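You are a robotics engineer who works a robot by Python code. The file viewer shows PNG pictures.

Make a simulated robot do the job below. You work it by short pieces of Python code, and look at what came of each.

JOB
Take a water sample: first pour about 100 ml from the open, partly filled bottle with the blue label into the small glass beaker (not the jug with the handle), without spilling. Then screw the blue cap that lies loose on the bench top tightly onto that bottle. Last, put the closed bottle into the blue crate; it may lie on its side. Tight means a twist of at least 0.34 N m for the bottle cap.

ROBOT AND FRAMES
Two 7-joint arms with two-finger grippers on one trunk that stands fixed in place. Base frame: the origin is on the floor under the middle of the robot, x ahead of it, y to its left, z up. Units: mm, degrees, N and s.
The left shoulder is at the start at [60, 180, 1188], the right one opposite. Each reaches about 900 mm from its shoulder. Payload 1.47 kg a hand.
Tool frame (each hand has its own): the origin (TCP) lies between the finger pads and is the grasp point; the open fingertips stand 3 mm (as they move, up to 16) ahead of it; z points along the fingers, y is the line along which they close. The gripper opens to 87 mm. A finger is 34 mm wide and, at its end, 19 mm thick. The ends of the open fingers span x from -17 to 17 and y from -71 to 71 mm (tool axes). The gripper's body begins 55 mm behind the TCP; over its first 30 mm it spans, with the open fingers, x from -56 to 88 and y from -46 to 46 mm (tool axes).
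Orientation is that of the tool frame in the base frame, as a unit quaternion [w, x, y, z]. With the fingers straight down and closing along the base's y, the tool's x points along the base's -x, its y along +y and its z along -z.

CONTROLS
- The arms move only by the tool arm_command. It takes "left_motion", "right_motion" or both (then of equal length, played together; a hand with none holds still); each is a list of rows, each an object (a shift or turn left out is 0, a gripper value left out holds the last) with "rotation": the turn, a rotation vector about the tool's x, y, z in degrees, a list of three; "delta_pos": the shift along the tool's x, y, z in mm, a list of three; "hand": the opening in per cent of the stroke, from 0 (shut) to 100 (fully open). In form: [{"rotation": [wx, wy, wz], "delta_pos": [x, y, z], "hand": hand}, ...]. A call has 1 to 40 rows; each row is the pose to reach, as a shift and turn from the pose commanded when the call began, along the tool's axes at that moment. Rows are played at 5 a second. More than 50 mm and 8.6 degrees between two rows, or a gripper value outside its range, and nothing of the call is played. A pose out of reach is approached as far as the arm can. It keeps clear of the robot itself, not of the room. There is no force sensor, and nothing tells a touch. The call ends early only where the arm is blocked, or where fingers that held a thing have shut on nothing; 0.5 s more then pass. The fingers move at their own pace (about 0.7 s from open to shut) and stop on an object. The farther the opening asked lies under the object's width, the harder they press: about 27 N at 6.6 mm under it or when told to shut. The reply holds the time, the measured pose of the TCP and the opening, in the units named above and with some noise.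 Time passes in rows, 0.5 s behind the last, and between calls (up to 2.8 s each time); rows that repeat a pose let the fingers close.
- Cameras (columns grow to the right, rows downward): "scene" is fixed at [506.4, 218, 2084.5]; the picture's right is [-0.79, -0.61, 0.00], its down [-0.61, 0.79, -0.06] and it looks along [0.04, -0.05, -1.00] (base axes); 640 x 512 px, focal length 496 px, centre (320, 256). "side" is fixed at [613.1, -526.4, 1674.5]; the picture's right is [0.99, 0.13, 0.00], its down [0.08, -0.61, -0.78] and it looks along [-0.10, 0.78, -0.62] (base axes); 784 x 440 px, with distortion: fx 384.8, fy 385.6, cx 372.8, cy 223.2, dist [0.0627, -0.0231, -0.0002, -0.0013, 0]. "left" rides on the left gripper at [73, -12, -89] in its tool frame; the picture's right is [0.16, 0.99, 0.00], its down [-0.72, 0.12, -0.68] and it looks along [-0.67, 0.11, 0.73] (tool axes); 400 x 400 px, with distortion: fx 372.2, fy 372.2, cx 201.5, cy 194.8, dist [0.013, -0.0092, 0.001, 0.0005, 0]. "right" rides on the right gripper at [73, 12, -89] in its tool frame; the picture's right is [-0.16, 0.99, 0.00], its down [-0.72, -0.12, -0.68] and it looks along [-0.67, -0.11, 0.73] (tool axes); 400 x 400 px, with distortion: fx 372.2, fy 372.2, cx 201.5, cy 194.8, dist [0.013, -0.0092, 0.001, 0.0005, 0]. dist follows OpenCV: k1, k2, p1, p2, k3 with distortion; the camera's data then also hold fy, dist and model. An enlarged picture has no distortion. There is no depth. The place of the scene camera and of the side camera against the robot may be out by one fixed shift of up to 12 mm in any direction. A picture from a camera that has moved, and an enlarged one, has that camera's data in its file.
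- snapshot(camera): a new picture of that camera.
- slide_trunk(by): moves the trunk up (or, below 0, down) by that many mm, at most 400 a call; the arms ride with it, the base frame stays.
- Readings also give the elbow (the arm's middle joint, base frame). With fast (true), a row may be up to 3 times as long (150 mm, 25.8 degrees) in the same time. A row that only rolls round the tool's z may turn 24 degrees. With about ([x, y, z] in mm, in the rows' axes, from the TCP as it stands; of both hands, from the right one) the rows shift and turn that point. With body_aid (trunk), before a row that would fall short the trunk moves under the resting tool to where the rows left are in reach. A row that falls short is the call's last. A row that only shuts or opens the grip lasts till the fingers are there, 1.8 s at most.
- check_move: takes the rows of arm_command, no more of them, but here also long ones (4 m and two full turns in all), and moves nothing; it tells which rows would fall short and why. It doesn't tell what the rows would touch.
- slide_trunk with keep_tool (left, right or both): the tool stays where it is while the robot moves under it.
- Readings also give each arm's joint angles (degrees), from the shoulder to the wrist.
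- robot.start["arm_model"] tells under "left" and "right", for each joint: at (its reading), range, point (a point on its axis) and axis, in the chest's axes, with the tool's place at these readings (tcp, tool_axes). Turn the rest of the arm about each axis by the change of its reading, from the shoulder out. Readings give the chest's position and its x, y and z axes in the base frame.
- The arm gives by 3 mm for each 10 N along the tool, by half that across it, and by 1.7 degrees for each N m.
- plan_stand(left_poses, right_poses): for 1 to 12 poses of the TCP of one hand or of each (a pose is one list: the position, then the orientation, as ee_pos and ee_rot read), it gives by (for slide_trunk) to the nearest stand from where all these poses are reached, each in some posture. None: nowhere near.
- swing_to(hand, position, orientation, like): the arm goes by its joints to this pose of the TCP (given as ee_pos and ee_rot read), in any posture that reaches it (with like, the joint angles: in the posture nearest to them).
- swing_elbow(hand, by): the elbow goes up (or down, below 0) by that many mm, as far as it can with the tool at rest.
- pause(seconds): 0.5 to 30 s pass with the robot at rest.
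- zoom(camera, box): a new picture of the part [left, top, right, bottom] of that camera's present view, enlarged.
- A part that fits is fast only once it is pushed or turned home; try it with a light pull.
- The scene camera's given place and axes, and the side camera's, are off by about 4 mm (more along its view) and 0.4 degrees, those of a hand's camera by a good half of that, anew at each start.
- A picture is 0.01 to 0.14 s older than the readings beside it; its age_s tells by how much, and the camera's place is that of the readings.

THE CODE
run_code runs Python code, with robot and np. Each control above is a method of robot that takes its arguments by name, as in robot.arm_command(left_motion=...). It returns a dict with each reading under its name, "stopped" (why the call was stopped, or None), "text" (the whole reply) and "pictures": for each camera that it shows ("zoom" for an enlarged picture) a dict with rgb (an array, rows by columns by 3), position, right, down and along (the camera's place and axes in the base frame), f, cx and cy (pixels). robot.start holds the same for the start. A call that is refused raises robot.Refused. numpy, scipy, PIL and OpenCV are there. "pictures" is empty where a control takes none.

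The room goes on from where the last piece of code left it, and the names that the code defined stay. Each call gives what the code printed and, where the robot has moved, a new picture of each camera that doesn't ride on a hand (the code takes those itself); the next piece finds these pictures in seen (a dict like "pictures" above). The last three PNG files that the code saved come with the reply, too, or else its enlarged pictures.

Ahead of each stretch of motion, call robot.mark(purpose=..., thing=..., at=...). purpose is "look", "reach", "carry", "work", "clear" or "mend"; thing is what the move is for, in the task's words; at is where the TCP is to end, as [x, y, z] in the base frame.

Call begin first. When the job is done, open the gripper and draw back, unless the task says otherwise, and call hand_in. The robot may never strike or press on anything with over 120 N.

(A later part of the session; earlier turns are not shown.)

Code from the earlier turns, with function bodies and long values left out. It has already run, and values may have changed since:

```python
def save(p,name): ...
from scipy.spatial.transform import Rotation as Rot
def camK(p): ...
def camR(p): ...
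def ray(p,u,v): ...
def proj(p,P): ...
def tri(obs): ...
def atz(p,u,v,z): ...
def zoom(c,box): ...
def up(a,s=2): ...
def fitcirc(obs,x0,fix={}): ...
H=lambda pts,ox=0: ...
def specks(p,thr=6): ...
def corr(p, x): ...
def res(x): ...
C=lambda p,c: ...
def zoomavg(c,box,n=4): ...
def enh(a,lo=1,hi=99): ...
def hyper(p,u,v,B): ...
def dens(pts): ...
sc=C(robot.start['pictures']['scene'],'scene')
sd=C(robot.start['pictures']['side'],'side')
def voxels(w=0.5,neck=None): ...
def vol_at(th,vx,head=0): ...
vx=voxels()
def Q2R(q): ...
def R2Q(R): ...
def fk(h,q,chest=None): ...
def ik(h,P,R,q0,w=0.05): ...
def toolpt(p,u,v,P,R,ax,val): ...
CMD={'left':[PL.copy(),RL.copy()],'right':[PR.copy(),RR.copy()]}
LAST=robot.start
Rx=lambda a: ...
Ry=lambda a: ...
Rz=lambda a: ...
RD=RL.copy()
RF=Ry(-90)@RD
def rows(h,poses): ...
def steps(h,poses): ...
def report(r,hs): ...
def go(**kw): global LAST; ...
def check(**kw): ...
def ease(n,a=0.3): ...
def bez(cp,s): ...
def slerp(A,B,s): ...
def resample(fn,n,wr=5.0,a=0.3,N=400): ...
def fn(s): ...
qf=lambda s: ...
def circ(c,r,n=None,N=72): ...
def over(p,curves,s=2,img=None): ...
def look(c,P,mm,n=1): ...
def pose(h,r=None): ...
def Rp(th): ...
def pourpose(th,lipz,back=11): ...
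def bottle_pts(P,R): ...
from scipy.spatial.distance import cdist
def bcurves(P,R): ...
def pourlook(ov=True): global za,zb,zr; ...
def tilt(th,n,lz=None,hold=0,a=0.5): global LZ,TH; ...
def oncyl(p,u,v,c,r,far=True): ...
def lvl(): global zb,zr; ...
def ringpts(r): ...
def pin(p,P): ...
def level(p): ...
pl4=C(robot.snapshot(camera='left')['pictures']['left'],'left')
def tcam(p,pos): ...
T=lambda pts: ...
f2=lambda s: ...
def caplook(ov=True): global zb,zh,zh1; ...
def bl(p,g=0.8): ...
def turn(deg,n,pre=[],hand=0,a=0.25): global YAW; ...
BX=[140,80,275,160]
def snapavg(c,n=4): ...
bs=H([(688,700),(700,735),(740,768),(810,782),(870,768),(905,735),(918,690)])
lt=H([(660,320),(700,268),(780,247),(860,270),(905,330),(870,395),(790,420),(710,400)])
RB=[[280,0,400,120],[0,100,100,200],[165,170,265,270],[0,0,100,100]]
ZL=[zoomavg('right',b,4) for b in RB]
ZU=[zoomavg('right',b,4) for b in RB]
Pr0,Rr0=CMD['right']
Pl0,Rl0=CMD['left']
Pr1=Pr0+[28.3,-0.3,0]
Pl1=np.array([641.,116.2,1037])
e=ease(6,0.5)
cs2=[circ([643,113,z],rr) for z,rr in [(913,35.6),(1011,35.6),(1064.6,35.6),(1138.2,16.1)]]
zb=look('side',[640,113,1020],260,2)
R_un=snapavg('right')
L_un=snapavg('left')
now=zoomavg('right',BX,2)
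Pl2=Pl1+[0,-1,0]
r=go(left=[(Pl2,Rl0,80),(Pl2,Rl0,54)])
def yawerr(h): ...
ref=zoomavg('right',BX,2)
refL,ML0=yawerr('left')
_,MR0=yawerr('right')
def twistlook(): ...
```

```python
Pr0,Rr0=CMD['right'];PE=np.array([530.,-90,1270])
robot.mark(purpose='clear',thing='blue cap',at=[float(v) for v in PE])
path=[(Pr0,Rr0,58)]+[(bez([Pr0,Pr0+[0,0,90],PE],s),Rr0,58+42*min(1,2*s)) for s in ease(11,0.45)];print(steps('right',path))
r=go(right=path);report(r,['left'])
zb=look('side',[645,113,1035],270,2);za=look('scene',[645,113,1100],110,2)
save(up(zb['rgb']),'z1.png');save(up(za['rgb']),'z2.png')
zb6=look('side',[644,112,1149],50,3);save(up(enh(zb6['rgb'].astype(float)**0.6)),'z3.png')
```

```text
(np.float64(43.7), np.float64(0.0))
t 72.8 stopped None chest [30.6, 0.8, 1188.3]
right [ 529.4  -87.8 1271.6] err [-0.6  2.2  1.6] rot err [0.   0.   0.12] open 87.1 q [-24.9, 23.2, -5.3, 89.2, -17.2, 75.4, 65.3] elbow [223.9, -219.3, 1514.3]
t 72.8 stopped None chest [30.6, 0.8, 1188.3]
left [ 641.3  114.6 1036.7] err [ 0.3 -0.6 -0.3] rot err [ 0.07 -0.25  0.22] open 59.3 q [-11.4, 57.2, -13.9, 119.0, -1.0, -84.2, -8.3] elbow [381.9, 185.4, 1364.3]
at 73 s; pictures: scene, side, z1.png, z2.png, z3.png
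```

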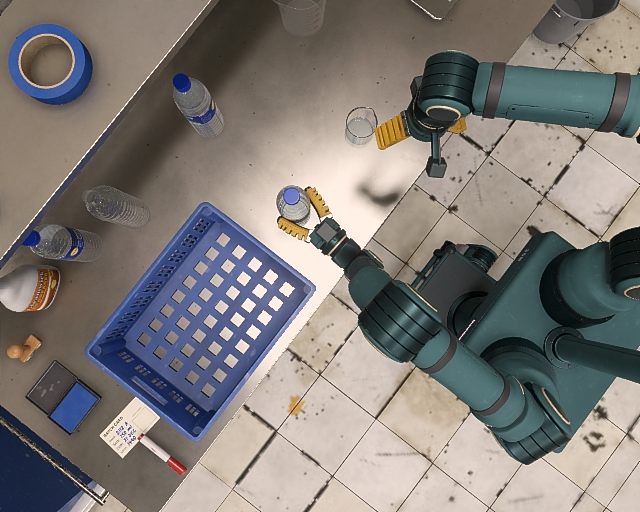

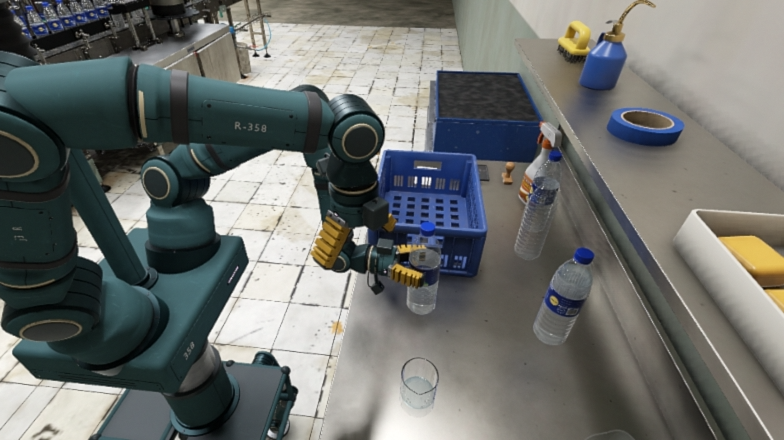

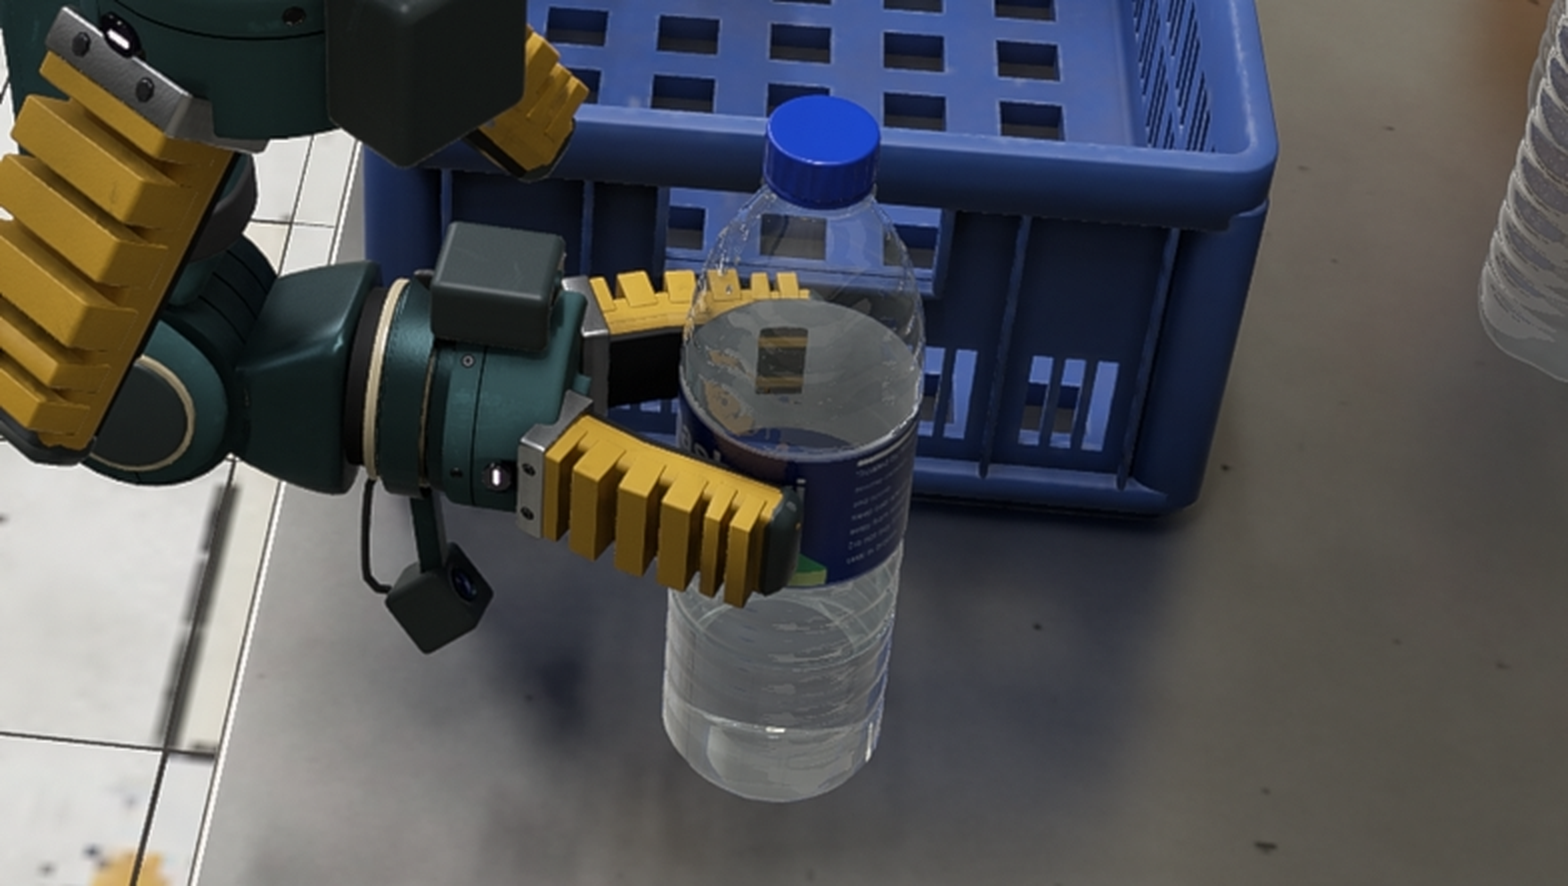

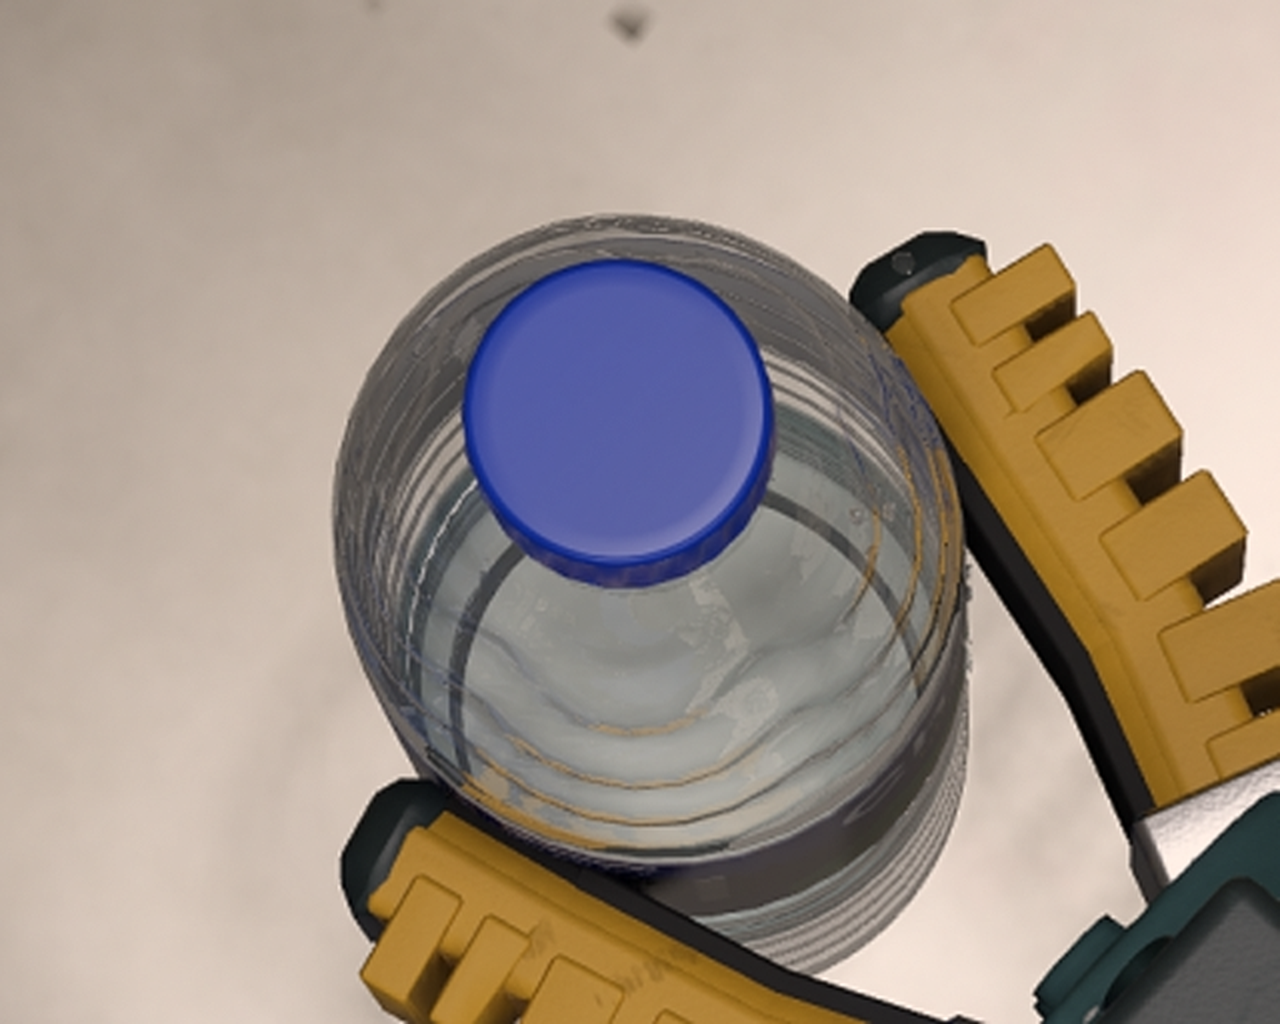

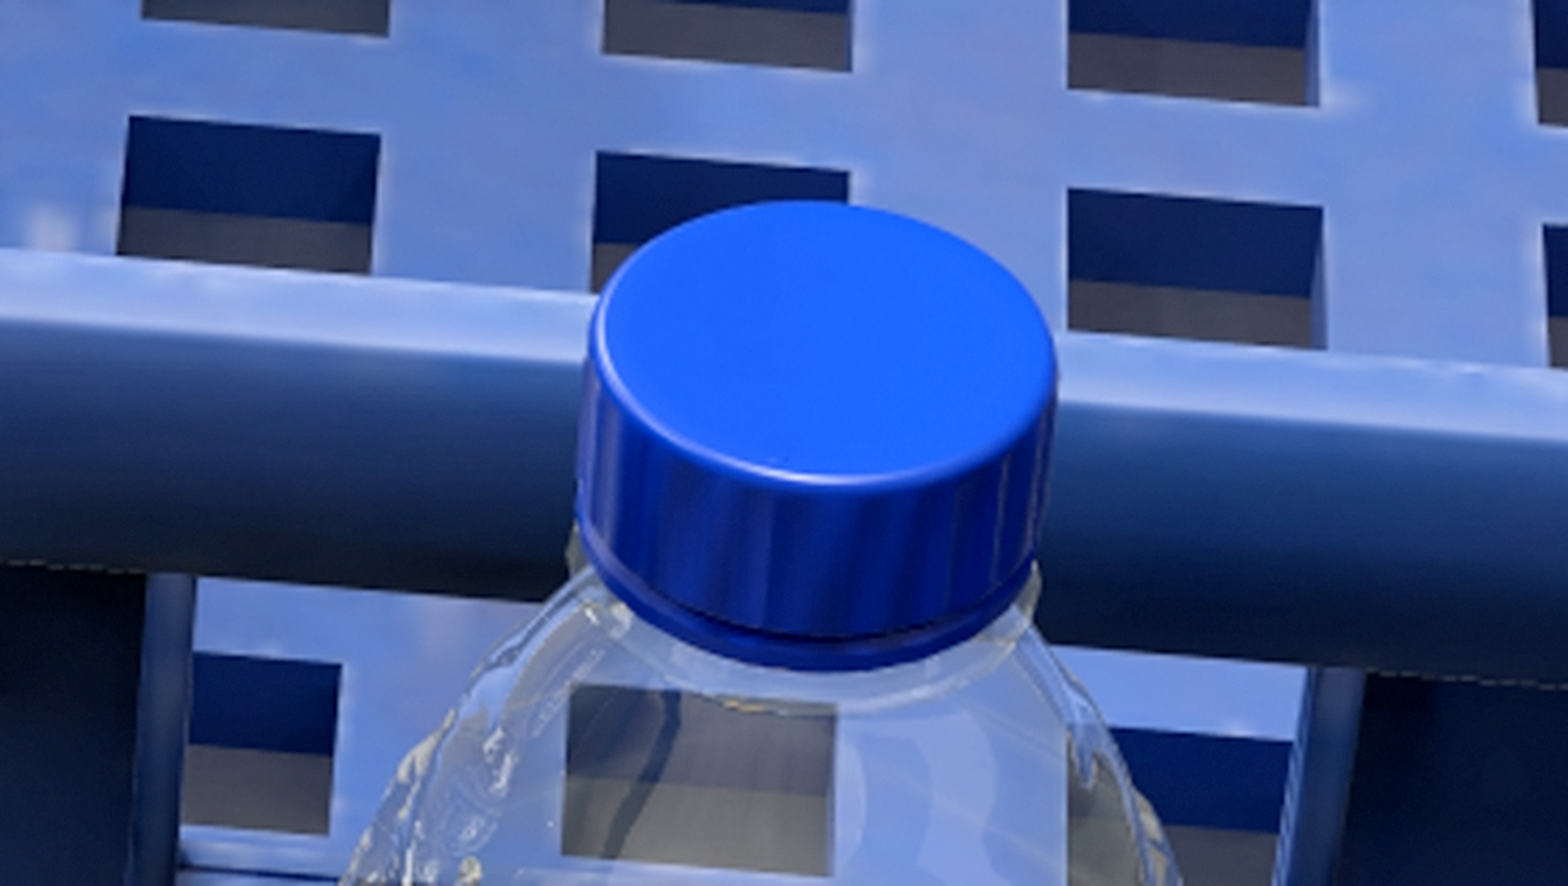

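```python
ctop=tri([(zb6,823/2,347/2),(za,618/2,413/2)]);print(ctop)
bs=H([(663,700),(672,745),(715,786),(780,802),(840,787),(875,750),(886,700)]);bb=fitcirc([(zb,bs)],[640,110,912,35],{2:910.5});print(bb)
Pl0,Rl0=CMD['left'];ax=ctop[0]-bb[0][:3];ax/=np.linalg.norm(ax)
b_ax=Rl0.T@ax;b_base=Rl0.T@(ctop[0]-254.2*ax-Pl0);print(b_ax.round(3),b_base.round(1),(b_base+134*b_ax).round(1))
xs=np.arange(503,794,8.);ys=np.arange(217,610,8.);zs=np.arange(915,1076,8.)
crate=np.array([[x,y,z] for x in xs for y in (217,229,598,609) for z in zs]+[[x,y,z] for x in (503,514,782,793) for y in ys for z in zs])
others=np.concatenate([circ([x,y,z],40,N=12) for x,y in [(945,67),(953,345),(960,470)] for z in np.arange(910,1230,20)])
from scipy.spatial import cKDTree
kc=cKDTree(crate);ko=cKDTree(others)
handpts=np.concatenate([circ([0,0,z],rr,N=16) for z,rr in [(-55,46),(-85,42),(-120,42),(-150,45),(-192,55),(-230,45)]]+[np.array([[x,y,z] for x in(-17,17) for y in(-56,56) for z in(12,-20,-50)]+[[-56,y,z] for y in(-16,16) for z in(-62,-100)]+[[x,y,z] for x in(60,100) for y in(0,-28) for z in(-76,-110)])])
RT=Rz(90)@RD;PT=np.array([648.,420,915.3+35.6+6])
q0=np.array(LAST['left_joint angles'])
qa,ea=ik('left',Pl0+[15,0,170],Rl0,q0,0.02);qe,ee=ik('left',PT+[0,0,18],RT,np.array([20,60,-5,55,0,70,70.]));qb,eb=ik('left',PT+[-5,0,230],RT,qe,0.02)
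qm,em=ik('left',np.array([660,250,1250.]),Rz(10)@Ry(35)@RF@Rz(-35),(qa+qb)/2,0.02)
print([(q.round(),round(e,1)) for q,e in [(qa,ea),(qm,em),(qb,eb),(qe,ee)]])
qf=lambda s:bez([q0,qa,qm,qb,qe],s)
d0=Pl0-fk('left',q0)[0];dR=Rot.from_matrix(Rl0@fk('left',q0)[1].T).as_rotvec()
def fn(s):
    p,R,_=fk('left',qf(s));return (p+(1-s)*d0,(Rot.from_rotvec(dR*(1-s))*Rot.from_matrix(R)).as_matrix(),54)
path,ss=resample(fn,30)
def show(path,ss):
    for p,s in zip(path,ss):
        j=fk('left',qf(s))[2];bp=bottle_pts(*p[:2]);hp=p[0]+handpts@p[1].T;fa=np.linspace(j[4],j[5],12)
        print(p[0].round(),qf(s).round(),'bottle',kc.query(bp)[0].min().round(),'hand',kc.query(hp)[0].min().round(),'arm',(kc.query(fa)[0].min()-50).round(),'oth',ko.query(bp)[0].min().round(),'zmin',bp[:,2].min().round(),'xmax',bp[:,0].max().round())
show(path,ss);print(steps('left',path));check(left=path)
```

```text
(array([ 645.3,  112.1, 1157.5]), [0.7, 0.7])
(array([650.9, 115.4, 910.5,  36.9]), np.float64(1.32))
[-1.    -0.015 -0.021] [133.6   1.2  10. ] [-0.3 -0.9  7.1]
[(array([-18.,  33., -13., 122.,   2., -62., -14.]), np.float64(0.0)), (array([-48.,  28., -59., 107.,   3.,   0.,  37.]), np.float64(0.0)), (array([  9.,  41., -13.,  54., -10.,  79.,  73.]), np.float64(0.0)), (array([ 15.,  55., -13.,  63., -10.,  55.,  73.]), np.float64(0.0))]
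[ 642.  115. 1040.] [-12.  57. -14. 119.  -1. -84.  -8.] bottle 67.0 hand 42.0 arm 48.0 oth 223.0 zmin 906.0 xmax 687.0
[ 645.  115. 1049.] [-12.  55. -14. 119.  -1. -82.  -9.] bottle 66.0 hand 42.0 arm 48.0 oth 220.0 zmin 915.0 xmax 689.0
[ 650.  116. 1064.] [-13.  53. -14. 119.  -0. -80.  -9.] bottle 66.0 hand 41.0 arm 46.0 oth 216.0 zmin 930.0 xmax 693.0
[ 656.  118. 1083.] [-14.  50. -15. 119.  -0. -76.  -8.] bottle 64.0 hand 39.0 arm 43.0 oth 211.0 zmin 949.0 xmax 699.0
[ 666.  122. 1104.] [-16.  47. -17. 119.   0. -69.  -6.] bottle 61.0 hand 38.0 arm 44.0 oth 202.0 zmin 969.0 xmax 709.0
[ 676.  130. 1122.] [-18.  44. -19. 117.   1. -61.  -3.] bottle 55.0 hand 41.0 arm 52.0 oth 191.0 zmin 985.0 xmax 722.0
[ 686.  141. 1135.] [-20.  41. -22. 115.   1. -53.   1.] bottle 48.0 hand 42.0 arm 66.0 oth 182.0 zmin 997.0 xmax 735.0
[ 696.  154. 1144.] [-22.  39. -24. 113.   1. -44.   6.] bottle 40.0 hand 41.0 arm 82.0 oth 175.0 zmin 1007.0 xmax 748.0
[ 703.  167. 1150.] [-22.  38. -26. 110.   1. -35.  11.] bottle 33.0 hand 42.0 arm 98.0 oth 173.0 zmin 1014.0 xmax 760.0
[ 710.  182. 1154.] [-23.  37. -28. 107.   0. -26.  15.] bottle 25.0 hand 42.0 arm 112.0 oth 174.0 zmin 1021.0 xmax 773.0
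[ 714.  196. 1156.] [-22.  36. -29. 104.  -0. -18.  20.] bottle 18.0 hand 43.0 arm 127.0 oth 163.0 zmin 1028.0 xmax 783.0
[ 717.  211. 1157.] [-22.  36. -30. 101.  -1. -10.  25.] bottle 11.0 hand 47.0 arm 140.0 oth 144.0 zmin 1034.0 xmax 791.0
[ 719.  227. 1156.] [-21.  36. -30.  98.  -1.  -3.  29.] bottle 6.0 hand 53.0 arm 152.0 oth 129.0 zmin 1040.0 xmax 795.0
[ 719.  242. 1155.] [-19.  36. -30.  94.  -2.   5.  34.] bottle 1.0 hand 61.0 arm 163.0 oth 120.0 zmin 1045.0 xmax 797.0
[ 718.  258. 1153.] [-18.  37. -30.  91.  -2.  12.  38.] bottle 2.0 hand 69.0 arm 172.0 oth 119.0 zmin 1050.0 xmax 796.0
[ 716.  274. 1150.] [-16.  37. -30.  87.  -3.  19.  42.] bottle 1.0 hand 79.0 arm 181.0 oth 124.0 zmin 1055.0 xmax 792.0
[ 713.  290. 1145.] [-13.  38. -29.  84.  -4.  25.  47.] bottle 2.0 hand 77.0 arm 188.0 oth 131.0 zmin 1058.0 xmax 785.0
[ 708.  306. 1140.] [-11.  39. -27.  81.  -4.  32.  50.] bottle 1.0 hand 76.0 arm 193.0 oth 144.0 zmin 1060.0 xmax 777.0
[ 703.  322. 1133.] [ -8.  40. -26.  77.  -5.  38.  54.] bottle 1.0 hand 70.0 arm 197.0 oth 155.0 zmin 1059.0 xmax 766.0
[ 697.  338. 1125.] [ -5.  41. -24.  74.  -6.  43.  58.] bottle 1.0 hand 63.0 arm 200.0 oth 166.0 zmin 1057.0 xmax 754.0
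[ 690.  355. 1114.] [ -2.  43. -23.  71.  -7.  48.  61.] bottle 2.0 hand 53.0 arm 201.0 oth 179.0 zmin 1052.0 xmax 741.0
[ 683.  371. 1101.] [  1.  44. -21.  68.  -7.  53.  64.] bottle 8.0 hand 47.0 arm 200.0 oth 192.0 zmin 1043.0 xmax 730.0
[ 675.  386. 1085.] [  5.  46. -19.  66.  -8.  56.  67.] bottle 21.0 hand 48.0 arm 189.0 oth 203.0 zmin 1031.0 xmax 719.0
[ 668.  399. 1065.] [  8.  48. -17.  64.  -9.  58.  69.] bottle 35.0 hand 56.0 arm 173.0 oth 213.0 zmin 1015.0 xmax 709.0
[ 662.  410. 1044.] [ 11.  50. -15.  63.  -9.  59.  71.] bottle 45.0 hand 63.0 arm 156.0 oth 220.0 zmin 996.0 xmax 701.0
[ 656.  416. 1022.] [ 13.  51. -14.  62.  -9.  59.  72.] bottle 52.0 hand 69.0 arm 140.0 oth 225.0 zmin 976.0 xmax 694.0
[ 653.  419. 1003.] [ 14.  53. -13.  62. -10.  58.  73.] bottle 56.0 hand 73.0 arm 126.0 oth 228.0 zmin 957.0 xmax 690.0
[650. 420. 987.] [ 15.  54. -13.  63. -10.  57.  73.] bottle 57.0 hand 76.0 arm 113.0 oth 230.0 zmin 943.0 xmax 687.0
[648. 420. 978.] [ 15.  55. -13.  63. -10.  56.  73.] bottle 57.0 hand 78.0 arm 106.0 oth 231.0 zmin 933.0 xmax 685.0
[648. 420. 975.] [ 15.  55. -13.  63. -10.  55.  73.] bottle 57.0 hand 78.0 arm 103.0 oth 232.0 zmin 930.0 xmax 685.0
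(np.float64(24.7), np.float64(6.7))
every row is in reach
at 73 s; pictures: scene, side
```

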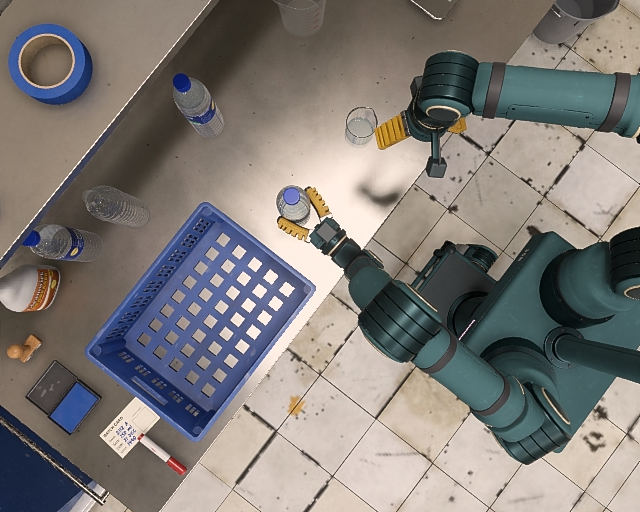

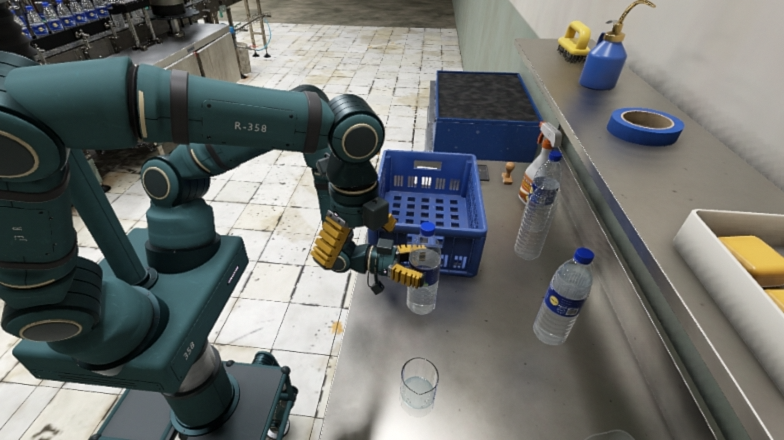

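```python
RT=Rz(90)@RD@Ry(1.1);print('bottle axis at the end',(RT@b_ax).round(3))
qa,ea=ik('left',Pl0+[-20,0,250],Rl0,q0,0.02);qe,ee=ik('left',PT+[0,0,14],RT,np.array([20,60,-5,55,0,70,70.]));qb,eb=ik('left',PT+[-25,20,310],RT,qe,0.02)
qm,em=ik('left',np.array([610,250,1340.]),Rz(10)@Ry(35)@RF@Rz(-35),(qa+qb)/2,0.02)
print([(q.round(),round(e,1)) for q,e in [(qa,ea),(qm,em),(qb,eb),(qe,ee)]])
path,ss=resample(fn,28);path[-1]=(PT+[0,0,14],RT,54)
show(path,ss);print(steps('left',path));check(left=path)
print('shelf edge',[(z,atz(sc,25,228,z)[0],atz(sd,600,210,z)[0]) for z in (1200,1230,1260)])
```

```text
bottle axis at the end [0.015 1.    0.002]
[(array([-22.,  20., -11., 126.,   8., -54., -21.]), np.float64(0.0)), (array([-21.,   6., -16., 107., -68.,  25.,  95.]), np.float64(0.1)), (array([ 10.,  39., -13.,  44., -10.,  92.,  69.]), np.float64(0.0)), (array([ 16.,  55., -12.,  63.,  -9.,  56.,  72.]), np.float64(0.0))]
[ 642.  115. 1041.] [-12.  57. -14. 119.  -1. -84.  -8.] bottle 67.0 hand 42.0 arm 48.0 oth 223.0 zmin 907.0 xmax 687.0
[ 645.  115. 1054.] [-12.  55. -14. 119.  -1. -82.  -9.] bottle 67.0 hand 42.0 arm 48.0 oth 220.0 zmin 920.0 xmax 690.0
[ 649.  114. 1076.] [-13.  51. -14. 120.  -0. -79.  -9.] bottle 69.0 hand 43.0 arm 48.0 oth 216.0 zmin 942.0 xmax 693.0
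[ 655.  110. 1103.] [-14.  47. -13. 120.  -1. -74.  -8.] bottle 73.0 hand 47.0 arm 51.0 oth 212.0 zmin 969.0 xmax 697.0
[ 660.  105. 1133.] [-15.  43. -13. 120.  -2. -68.  -6.] bottle 82.0 hand 60.0 arm 64.0 oth 206.0 zmin 998.0 xmax 703.0
[ 664.   99. 1164.] [-16.  38. -13. 120.  -5. -59.  -1.] bottle 95.0 hand 81.0 arm 85.0 oth 199.0 zmin 1027.0 xmax 709.0
[ 668.   96. 1191.] [-17.  33. -13. 118.  -9. -48.   6.] bottle 108.0 hand 109.0 arm 113.0 oth 192.0 zmin 1054.0 xmax 717.0
[ 673.  102. 1213.] [-17.  29. -13. 115. -13. -36.  15.] bottle 116.0 hand 124.0 arm 145.0 oth 186.0 zmin 1078.0 xmax 728.0
[ 679.  119. 1227.] [-16.  26. -13. 111. -18. -23.  24.] bottle 112.0 hand 125.0 arm 174.0 oth 182.0 zmin 1096.0 xmax 745.0
[ 684.  143. 1235.] [-15.  24. -13. 107. -21. -12.  32.] bottle 102.0 hand 121.0 arm 198.0 oth 183.0 zmin 1109.0 xmax 759.0
[ 688.  170. 1239.] [-14.  23. -13. 103. -23.  -2.  39.] bottle 91.0 hand 120.0 arm 217.0 oth 190.0 zmin 1119.0 xmax 769.0
[ 691.  198. 1241.] [-13.  23. -13.  99. -25.   6.  45.] bottle 81.0 hand 122.0 arm 233.0 oth 188.0 zmin 1127.0 xmax 774.0
[ 693.  227. 1242.] [-11.  24. -14.  96. -26.  14.  50.] bottle 73.0 hand 127.0 arm 247.0 oth 172.0 zmin 1133.0 xmax 775.0
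[ 693.  256. 1241.] [-10.  24. -14.  92. -27.  22.  54.] bottle 68.0 hand 137.0 arm 258.0 oth 165.0 zmin 1138.0 xmax 772.0
[ 691.  285. 1239.] [ -8.  25. -14.  88. -27.  29.  58.] bottle 67.0 hand 149.0 arm 267.0 oth 165.0 zmin 1141.0 xmax 766.0
[ 688.  312. 1235.] [ -6.  27. -14.  84. -27.  36.  62.] bottle 68.0 hand 161.0 arm 275.0 oth 170.0 zmin 1143.0 xmax 757.0
[ 683.  338. 1229.] [ -4.  28. -13.  80. -26.  42.  65.] bottle 68.0 hand 165.0 arm 280.0 oth 178.0 zmin 1142.0 xmax 746.0
[ 678.  363. 1218.] [ -1.  31. -13.  75. -25.  49.  68.] bottle 69.0 hand 153.0 arm 281.0 oth 190.0 zmin 1137.0 xmax 732.0
[ 673.  384. 1203.] [  1.  34. -13.  71. -23.  55.  70.] bottle 69.0 hand 137.0 arm 276.0 oth 201.0 zmin 1127.0 xmax 721.0
[ 668.  403. 1179.] [  4.  37. -13.  66. -20.  60.  71.] bottle 66.0 hand 115.0 arm 263.0 oth 209.0 zmin 1111.0 xmax 712.0
[ 664.  416. 1148.] [  8.  41. -13.  63. -17.  63.  72.] bottle 62.0 hand 90.0 arm 240.0 oth 216.0 zmin 1087.0 xmax 705.0
[ 661.  423. 1111.] [ 10.  45. -13.  60. -14.  65.  72.] bottle 62.0 hand 69.0 arm 212.0 oth 221.0 zmin 1057.0 xmax 700.0
[ 659.  426. 1073.] [ 12.  48. -13.  59. -12.  64.  72.] bottle 52.0 hand 66.0 arm 180.0 oth 223.0 zmin 1025.0 xmax 697.0
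[ 656.  426. 1039.] [ 14.  51. -13.  60. -10.  62.  72.] bottle 53.0 hand 69.0 arm 152.0 oth 224.0 zmin 993.0 xmax 694.0
[ 654.  425. 1010.] [ 15.  53. -12.  61.  -9.  60.  72.] bottle 55.0 hand 72.0 arm 131.0 oth 227.0 zmin 966.0 xmax 691.0
[651. 422. 988.] [ 16.  54. -12.  62.  -9.  58.  72.] bottle 57.0 hand 75.0 arm 114.0 oth 229.0 zmin 946.0 xmax 688.0
[649. 421. 975.] [ 16.  55. -12.  62.  -9.  56.  72.] bottle 58.0 hand 77.0 arm 104.0 oth 231.0 zmin 933.0 xmax 685.0
[648. 420. 971.] [ 16.  55. -12.  63.  -9.  56.  72.] bottle 57.0 hand 78.0 arm 100.0 oth 232.0 zmin 928.0 xmax 685.0
(np.float64(37.9), np.float64(8.5))
every row is in reach
shelf edge [(1200, np.float64(976.9), np.float64(985.1)), (1230, np.float64(960.7), np.float64(961.1)), (1260, np.float64(944.5), np.float64(937.2))]
at 73 s; pictures: scene, side
```

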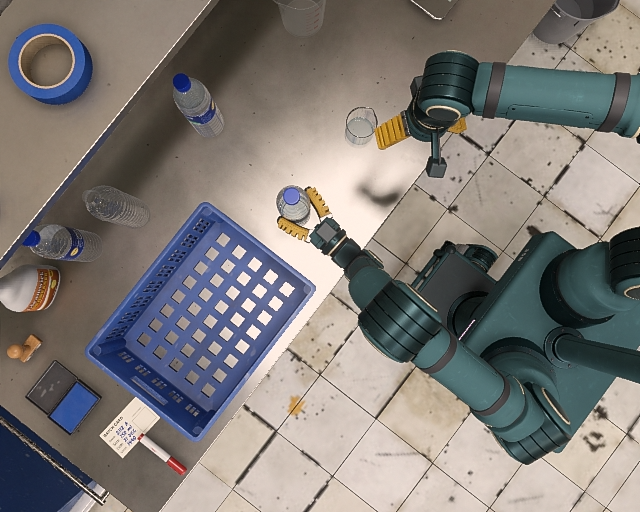

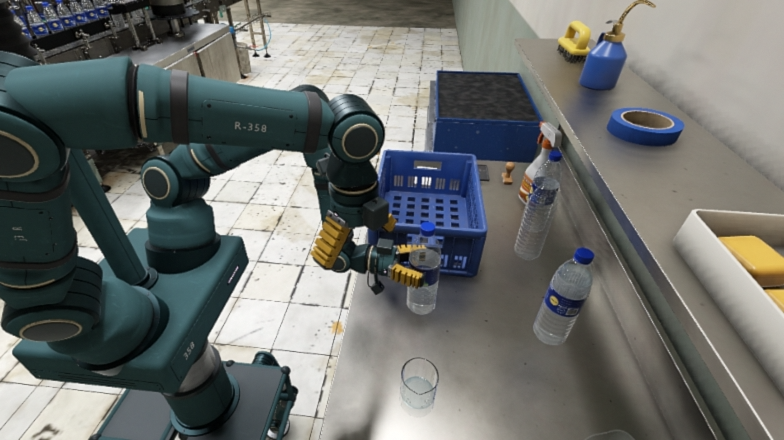

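```python
rh=CMD['right'][0]+np.r_[handpts*[1,-1,1],[[0,75,3],[0,-75,3]]]@CMD['right'][1].T
Z,X,W,_=vx
def loads(path):
    for p in path:
        a=p[1]@b_ax;t=np.arccos(np.clip(a[2],-1,1));h=(Z*np.cos(t)-X*np.sin(t)).ravel();o=np.argsort(h);m=o[np.cumsum(W.ravel()[o])<255]
        zc=((Z.ravel()[m]*W.ravel()[m]).sum()+25*140)/280
        g=p[1].T@[0,0,-2.75];tq=np.cross((b_base+zc*b_ax)/1000,g)
        print(round(np.degrees(t)),round(zc),g.round(1),tq.round(2),'gap',cdist(np.r_[p[0]+handpts@p[1].T,bottle_pts(*p[:2])],rh).min().round())
loads(path)
```

```text
2 45 [ 2.7 -0.  -0. ] [ 0.    0.02 -0.  ] gap 182.0
2 45 [ 2.7 -0.   0. ] [ 0.    0.02 -0.  ] gap 176.0
1 45 [2.7 0.  0. ] [-0.    0.02 -0.  ] gap 167.0
1 45 [2.7 0.1 0. ] [-0.    0.02  0.01] gap 159.0
4 45 [2.7 0.2 0.1] [-0.    0.01  0.02] gap 145.0
9 45 [2.7 0.4 0.2] [-0.    0.    0.04] gap 120.0
15 45 [2.6 0.7 0.4] [-0.01 -0.01  0.06] gap 105.0
23 45 [2.5 0.9 0.7] [-0.01 -0.04  0.08] gap 105.0
31 45 [2.3 1.1 1. ] [-0.01 -0.06  0.1 ] gap 117.0
38 46 [2.1 1.2 1.2] [-0.01 -0.09  0.11] gap 141.0
44 46 [1.9 1.3 1.5] [-0.01 -0.11  0.11] gap 154.0
49 47 [1.8 1.3 1.7] [-0.01 -0.13  0.11] gap 168.0
53 48 [1.6 1.3 1.8] [-0.01 -0.14  0.11] gap 184.0
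57 49 [1.4 1.2 2. ] [-0.01 -0.16  0.1 ] gap 201.0
60 51 [1.3 1.1 2.1] [-0.01 -0.17  0.09] gap 219.0
64 53 [1.2 1.  2.3] [-0.01 -0.17  0.08] gap 238.0
67 55 [1.  0.9 2.4] [-0.01 -0.18  0.07] gap 258.0
70 59 [0.9 0.8 2.5] [-0.01 -0.18  0.06] gap 280.0
73 64 [0.7 0.6 2.6] [-0.   -0.18  0.04] gap 302.0
77 70 [0.5 0.4 2.7] [-0.   -0.16  0.03] gap 324.0
81 79 [0.4 0.3 2.7] [-0.   -0.14  0.01] gap 343.0
84 89 [0.2 0.1 2.7] [-0.   -0.12  0.01] gap 359.0
87 97 [0.1 0.1 2.7] [-0.  -0.1  0. ] gap 373.0
88 103 [0.  0.  2.7] [-0.   -0.09  0.  ] gap 385.0
89 106 [-0.   0.   2.7] [-0.   -0.08  0.  ] gap 394.0
90 107 [-0.   0.   2.7] [-0.   -0.07 -0.  ] gap 400.0
90 108 [-0.1 -0.   2.7] [-0.   -0.07 -0.  ] gap 404.0
90 108 [-0.1  0.   2.7] [-0.   -0.07 -0.  ] gap 406.0
at 73 s; pictures: none, as the robot has not moved
```

```python
qa,ea=ik('left',Pl0+[-10,-10,190],Rl0@Rz(-25),q0,0.02)
qa2,_=ik('left',np.array([640,170,1220.]),Rl0@Rz(-105),qa+[0,0,0,0,0,0,70],0.02)
qb,eb=ik('left',PT+[-20,15,270],RT,qe,0.02)
qm=np.array([0,24,-13,92,-6,20,88.])
qf=lambda s:bez([q0,qa,qa2,qm,qb,qe],s)
path,ss=resample(fn,30);path[-1]=(PT+[0,0,14],RT,54)
show(path,ss);loads(path);print(steps('left',path));check(left=path)
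```

```text
[ 642.  115. 1040.] [-11.  57. -14. 119.  -1. -84.  -8.] bottle 68.0 hand 42.0 arm 48.0 oth 223.0 zmin 906.0 xmax 686.0
[ 643.  115. 1049.] [-12.  55. -13. 119.  -1. -83.  -7.] bottle 68.0 hand 42.0 arm 49.0 oth 222.0 zmin 915.0 xmax 687.0
[ 645.  115. 1063.] [-12.  53. -13. 120.  -0. -81.  -6.] bottle 67.0 hand 41.0 arm 49.0 oth 219.0 zmin 928.0 xmax 689.0
[ 647.  115. 1080.] [-12.  51. -12. 121.   0. -79.  -3.] bottle 68.0 hand 43.0 arm 50.0 oth 218.0 zmin 944.0 xmax 690.0
[ 649.  116. 1099.] [-12.  48. -11. 121.   1. -77.   0.] bottle 69.0 hand 46.0 arm 52.0 oth 216.0 zmin 962.0 xmax 691.0
[ 651.  119. 1118.] [-12.  45. -10. 122.   1. -74.   5.] bottle 73.0 hand 48.0 arm 56.0 oth 215.0 zmin 982.0 xmax 694.0
[ 653.  122. 1135.] [-11.  42.  -9. 122.   1. -70.  11.] bottle 77.0 hand 53.0 arm 62.0 oth 214.0 zmin 1002.0 xmax 696.0
[ 656.  127. 1150.] [-11.  39.  -9. 122.   1. -67.  18.] bottle 81.0 hand 58.0 arm 69.0 oth 212.0 zmin 1022.0 xmax 700.0
[ 661.  134. 1162.] [-10.  36.  -8. 121.   0. -62.  26.] bottle 85.0 hand 63.0 arm 76.0 oth 209.0 zmin 1042.0 xmax 706.0
[ 667.  143. 1171.] [-10.  34.  -8. 120.  -0. -57.  33.] bottle 86.0 hand 66.0 arm 83.0 oth 205.0 zmin 1060.0 xmax 713.0
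[ 674.  154. 1177.] [ -9.  33.  -8. 118.  -1. -51.  41.] bottle 85.0 hand 65.0 arm 91.0 oth 200.0 zmin 1077.0 xmax 722.0
[ 683.  168. 1181.] [ -7.  31.  -8. 116.  -1. -44.  48.] bottle 81.0 hand 61.0 arm 100.0 oth 194.0 zmin 1093.0 xmax 731.0
[ 693.  185. 1182.] [ -6.  30.  -8. 113.  -2. -36.  55.] bottle 75.0 hand 56.0 arm 112.0 oth 187.0 zmin 1105.0 xmax 741.0
[ 702.  204. 1181.] [ -5.  30.  -9. 109.  -3. -27.  61.] bottle 69.0 hand 49.0 arm 126.0 oth 176.0 zmin 1114.0 xmax 750.0
[ 709.  226. 1178.] [ -3.  30.  -9. 105.  -4. -18.  66.] bottle 62.0 hand 46.0 arm 140.0 oth 166.0 zmin 1120.0 xmax 757.0
[ 714.  249. 1174.] [ -2.  30. -10. 100.  -5.  -8.  70.] bottle 57.0 hand 46.0 arm 156.0 oth 158.0 zmin 1123.0 xmax 760.0
[ 716.  274. 1170.] [ -0.  30. -10.  95.  -5.   2.  73.] bottle 52.0 hand 54.0 arm 173.0 oth 154.0 zmin 1123.0 xmax 761.0
[ 715.  299. 1165.] [  1.  31. -10.  90.  -6.  12.  75.] bottle 47.0 hand 70.0 arm 188.0 oth 156.0 zmin 1120.0 xmax 758.0
[ 711.  324. 1160.] [  3.  33. -11.  85.  -7.  22.  76.] bottle 41.0 hand 89.0 arm 201.0 oth 163.0 zmin 1116.0 xmax 752.0
[ 703.  348. 1154.] [  5.  34. -11.  80.  -7.  32.  77.] bottle 35.0 hand 100.0 arm 211.0 oth 171.0 zmin 1110.0 xmax 744.0
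[ 694.  370. 1146.] [  6.  36. -12.  75.  -8.  41.  76.] bottle 31.0 hand 88.0 arm 217.0 oth 181.0 zmin 1101.0 xmax 733.0
[ 683.  390. 1133.] [  8.  39. -12.  70.  -8.  50.  76.] bottle 35.0 hand 76.0 arm 218.0 oth 193.0 zmin 1089.0 xmax 722.0
[ 673.  406. 1115.] [ 10.  42. -12.  65.  -9.  57.  75.] bottle 44.0 hand 64.0 arm 209.0 oth 204.0 zmin 1070.0 xmax 710.0
[ 664.  417. 1088.] [ 12.  46. -12.  62.  -9.  61.  73.] bottle 55.0 hand 61.0 arm 191.0 oth 214.0 zmin 1044.0 xmax 701.0
[ 659.  422. 1057.] [ 13.  49. -12.  61.  -9.  62.  73.] bottle 57.0 hand 67.0 arm 167.0 oth 220.0 zmin 1014.0 xmax 696.0
[ 655.  424. 1028.] [ 14.  51. -12.  61.  -9.  61.  72.] bottle 56.0 hand 71.0 arm 145.0 oth 225.0 zmin 985.0 xmax 692.0
[ 652.  423. 1004.] [ 15.  53. -12.  61.  -9.  59.  72.] bottle 57.0 hand 74.0 arm 126.0 oth 228.0 zmin 961.0 xmax 689.0
[650. 422. 986.] [ 16.  54. -12.  62.  -9.  57.  72.] bottle 58.0 hand 76.0 arm 112.0 oth 230.0 zmin 943.0 xmax 687.0
[649. 420. 975.] [ 16.  55. -12.  62.  -9.  56.  72.] bottle 57.0 hand 78.0 arm 103.0 oth 231.0 zmin 932.0 xmax 685.0
[648. 420. 971.] [ 16.  55. -12.  63.  -9.  56.  72.] bottle 57.0 hand 78.0 arm 100.0 oth 232.0 zmin 928.0 xmax 685.0
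1 45 [2.7 0.  0. ] [-0.    0.02  0.  ] gap 183.0
1 45 [2.7 0.1 0. ] [-0.    0.02  0.01] gap 181.0
3 45 [2.7 0.2 0. ] [-0.    0.02  0.02] gap 178.0
7 45 [2.7 0.4 0. ] [-0.    0.02  0.03] gap 178.0
12 45 [2.7 0.6 0. ] [-0.01  0.02  0.05] gap 173.0
18 45 [2.6 0.9 0. ] [-0.01  0.02  0.08] gap 158.0
24 45 [2.5 1.2 0.1] [-0.01  0.02  0.1 ] gap 149.0
32 45 [2.3 1.5 0.1] [-0.01  0.01  0.13] gap 147.0
40 46 [2.1 1.8 0.2] [-0.02  0.    0.16] gap 144.0
48 47 [1.8 2.1 0.3] [-0.02 -0.01  0.18] gap 148.0
56 49 [1.5 2.3 0.4] [-0.02 -0.02  0.19] gap 140.0
63 53 [1.2 2.4 0.6] [-0.02 -0.04  0.2 ] gap 134.0
70 59 [0.9 2.5 0.8] [-0.02 -0.05  0.19] gap 138.0
76 67 [0.6 2.5 1. ] [-0.02 -0.06  0.16] gap 149.0
80 78 [0.4 2.4 1.2] [-0.02 -0.07  0.14] gap 168.0
84 87 [0.2 2.3 1.5] [-0.02 -0.07  0.11] gap 192.0
86 94 [0.1 2.1 1.7] [-0.02 -0.07  0.08] gap 219.0
87 99 [0.1 1.9 2. ] [-0.02 -0.07  0.07] gap 243.0
88 102 [0.  1.7 2.2] [-0.01 -0.07  0.05] gap 266.0
88 103 [0.  1.4 2.4] [-0.01 -0.07  0.04] gap 288.0
88 103 [0.  1.1 2.5] [-0.01 -0.08  0.03] gap 307.0
88 103 [0.  0.8 2.6] [-0.01 -0.08  0.02] gap 326.0
89 103 [0.  0.5 2.7] [-0.01 -0.08  0.02] gap 345.0
89 104 [-0.   0.3  2.7] [-0.   -0.08  0.01] gap 363.0
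89 106 [-0.   0.1  2.7] [-0.   -0.08  0.  ] gap 377.0
90 107 [-0.   0.   2.7] [-0.   -0.07  0.  ] gap 387.0
90 107 [-0.   0.   2.7] [-0.   -0.07  0.  ] gap 395.0
90 108 [-0.   0.   2.7] [-0.   -0.07  0.  ] gap 401.0
90 108 [-0.1 -0.   2.7] [-0.   -0.07 -0.  ] gap 405.0
90 108 [-0.1  0.   2.7] [-0.   -0.07 -0.  ] gap 406.0
(np.float64(31.7), np.float64(8.2))
every row is in reach
at 73 s; pictures: scene, side
```

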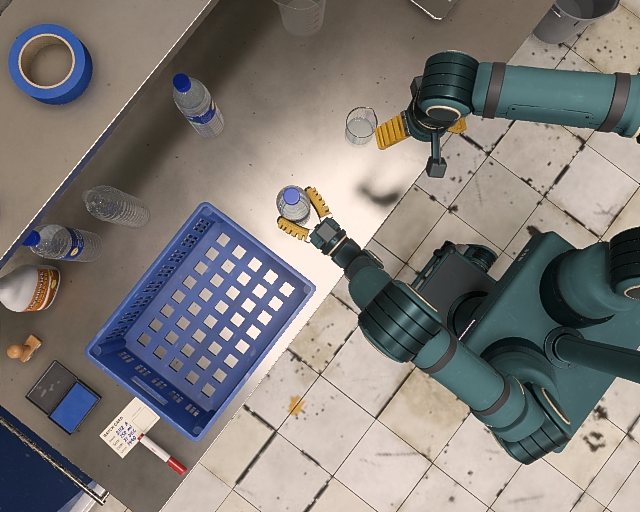

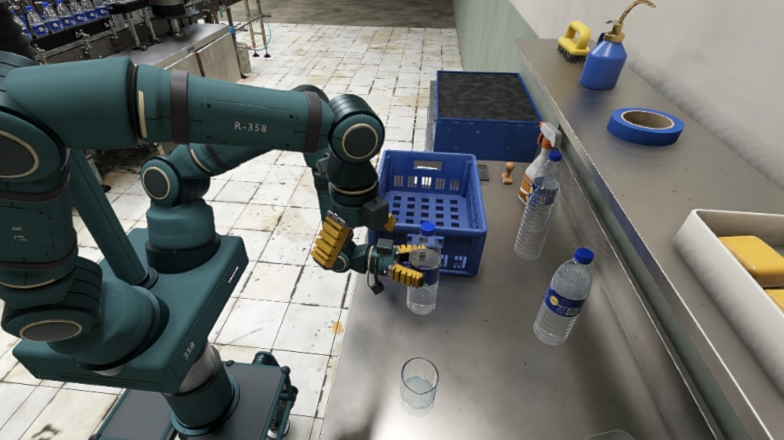

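```python
path=[(p[0]+[0,0,14*np.sin(np.pi*s)**2],p[1],p[2]) for p,s in zip(path,ss)]
assert 'every row' in check(left=path)['text']
Lb=snapavg('left',1)
robot.mark(purpose='carry',thing='closed bottle into the blue crate',at=[float(v) for v in PT])
r=go(left=path)
P,R=CMD['left'];c=bcurves(P,R)[:3]+[circ(P+R@(b_base+254.2*b_ax),15.3,R@b_ax),bcurves(P,R)[4]]
za=look('scene',[648,413,960],330,2);zb=look('side',[648,430,970],260,2)
save(over(za,c),'z1.png');save(over(zb,c),'z2.png');La=snapavg('left',1);save(up(np.hstack([Lb['rgb'],La['rgb']])),'z3.png')
```

```text
every row is in reach
t 78.2 stopped stopped in row 25 (left hand): the held thing left the tool; the commanded pose is now the measured one chest [30.5, 0.6, 1187.8]
left [ 659.1  424.2 1063.8] err [11.1  4.2 92.9] rot err [ 0.53 -2.83  0.35] open 49.1 q [1.1, 52.2, -38.4, 61.2, 14.5, 62.5, 60.3] elbow [363.0, 273.8, 1364.4]
t: 78.2
left_ee_pos: [659.1, 424.2, 1063.8]
left_ee_rot: [-0.014, 0.709, -0.705, 0.021]
left_opening: 49.1
left_joint angles: [1.1, 52.2, -38.4, 61.2, 14.5, 62.5, 60.3]
left_elbow: [363.0, 273.8, 1364.4]
right_ee_pos: [530.6, -86.6, 1269.6]
right_ee_rot: [0.0, 0.341, 0.94, 0.0]
right_opening: 87.1
right_joint angles: [-24.9, 23.2, -5.3, 89.2, -17.2, 75.4, 65.3]
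right_elbow: [223.9, -219.3, 1514.3]
left joints allow a turn about the tool's z of: [260.0, -130.0]
trunk travel left (down, up): [-188.0, 42.0]
chest position: [30.5, 0.6, 1187.8]
chest axes: [[1.0, 0.0, -0.0006], [0.0, 1.0, -0.0004], [0.0006, 0.0004, 1.0]]
stopped in row 25 (left hand): the held thing left the tool; the commanded pose is now the measured one
at 78 s; pictures: scene, side, z1.png, z2.png, z3.png
```

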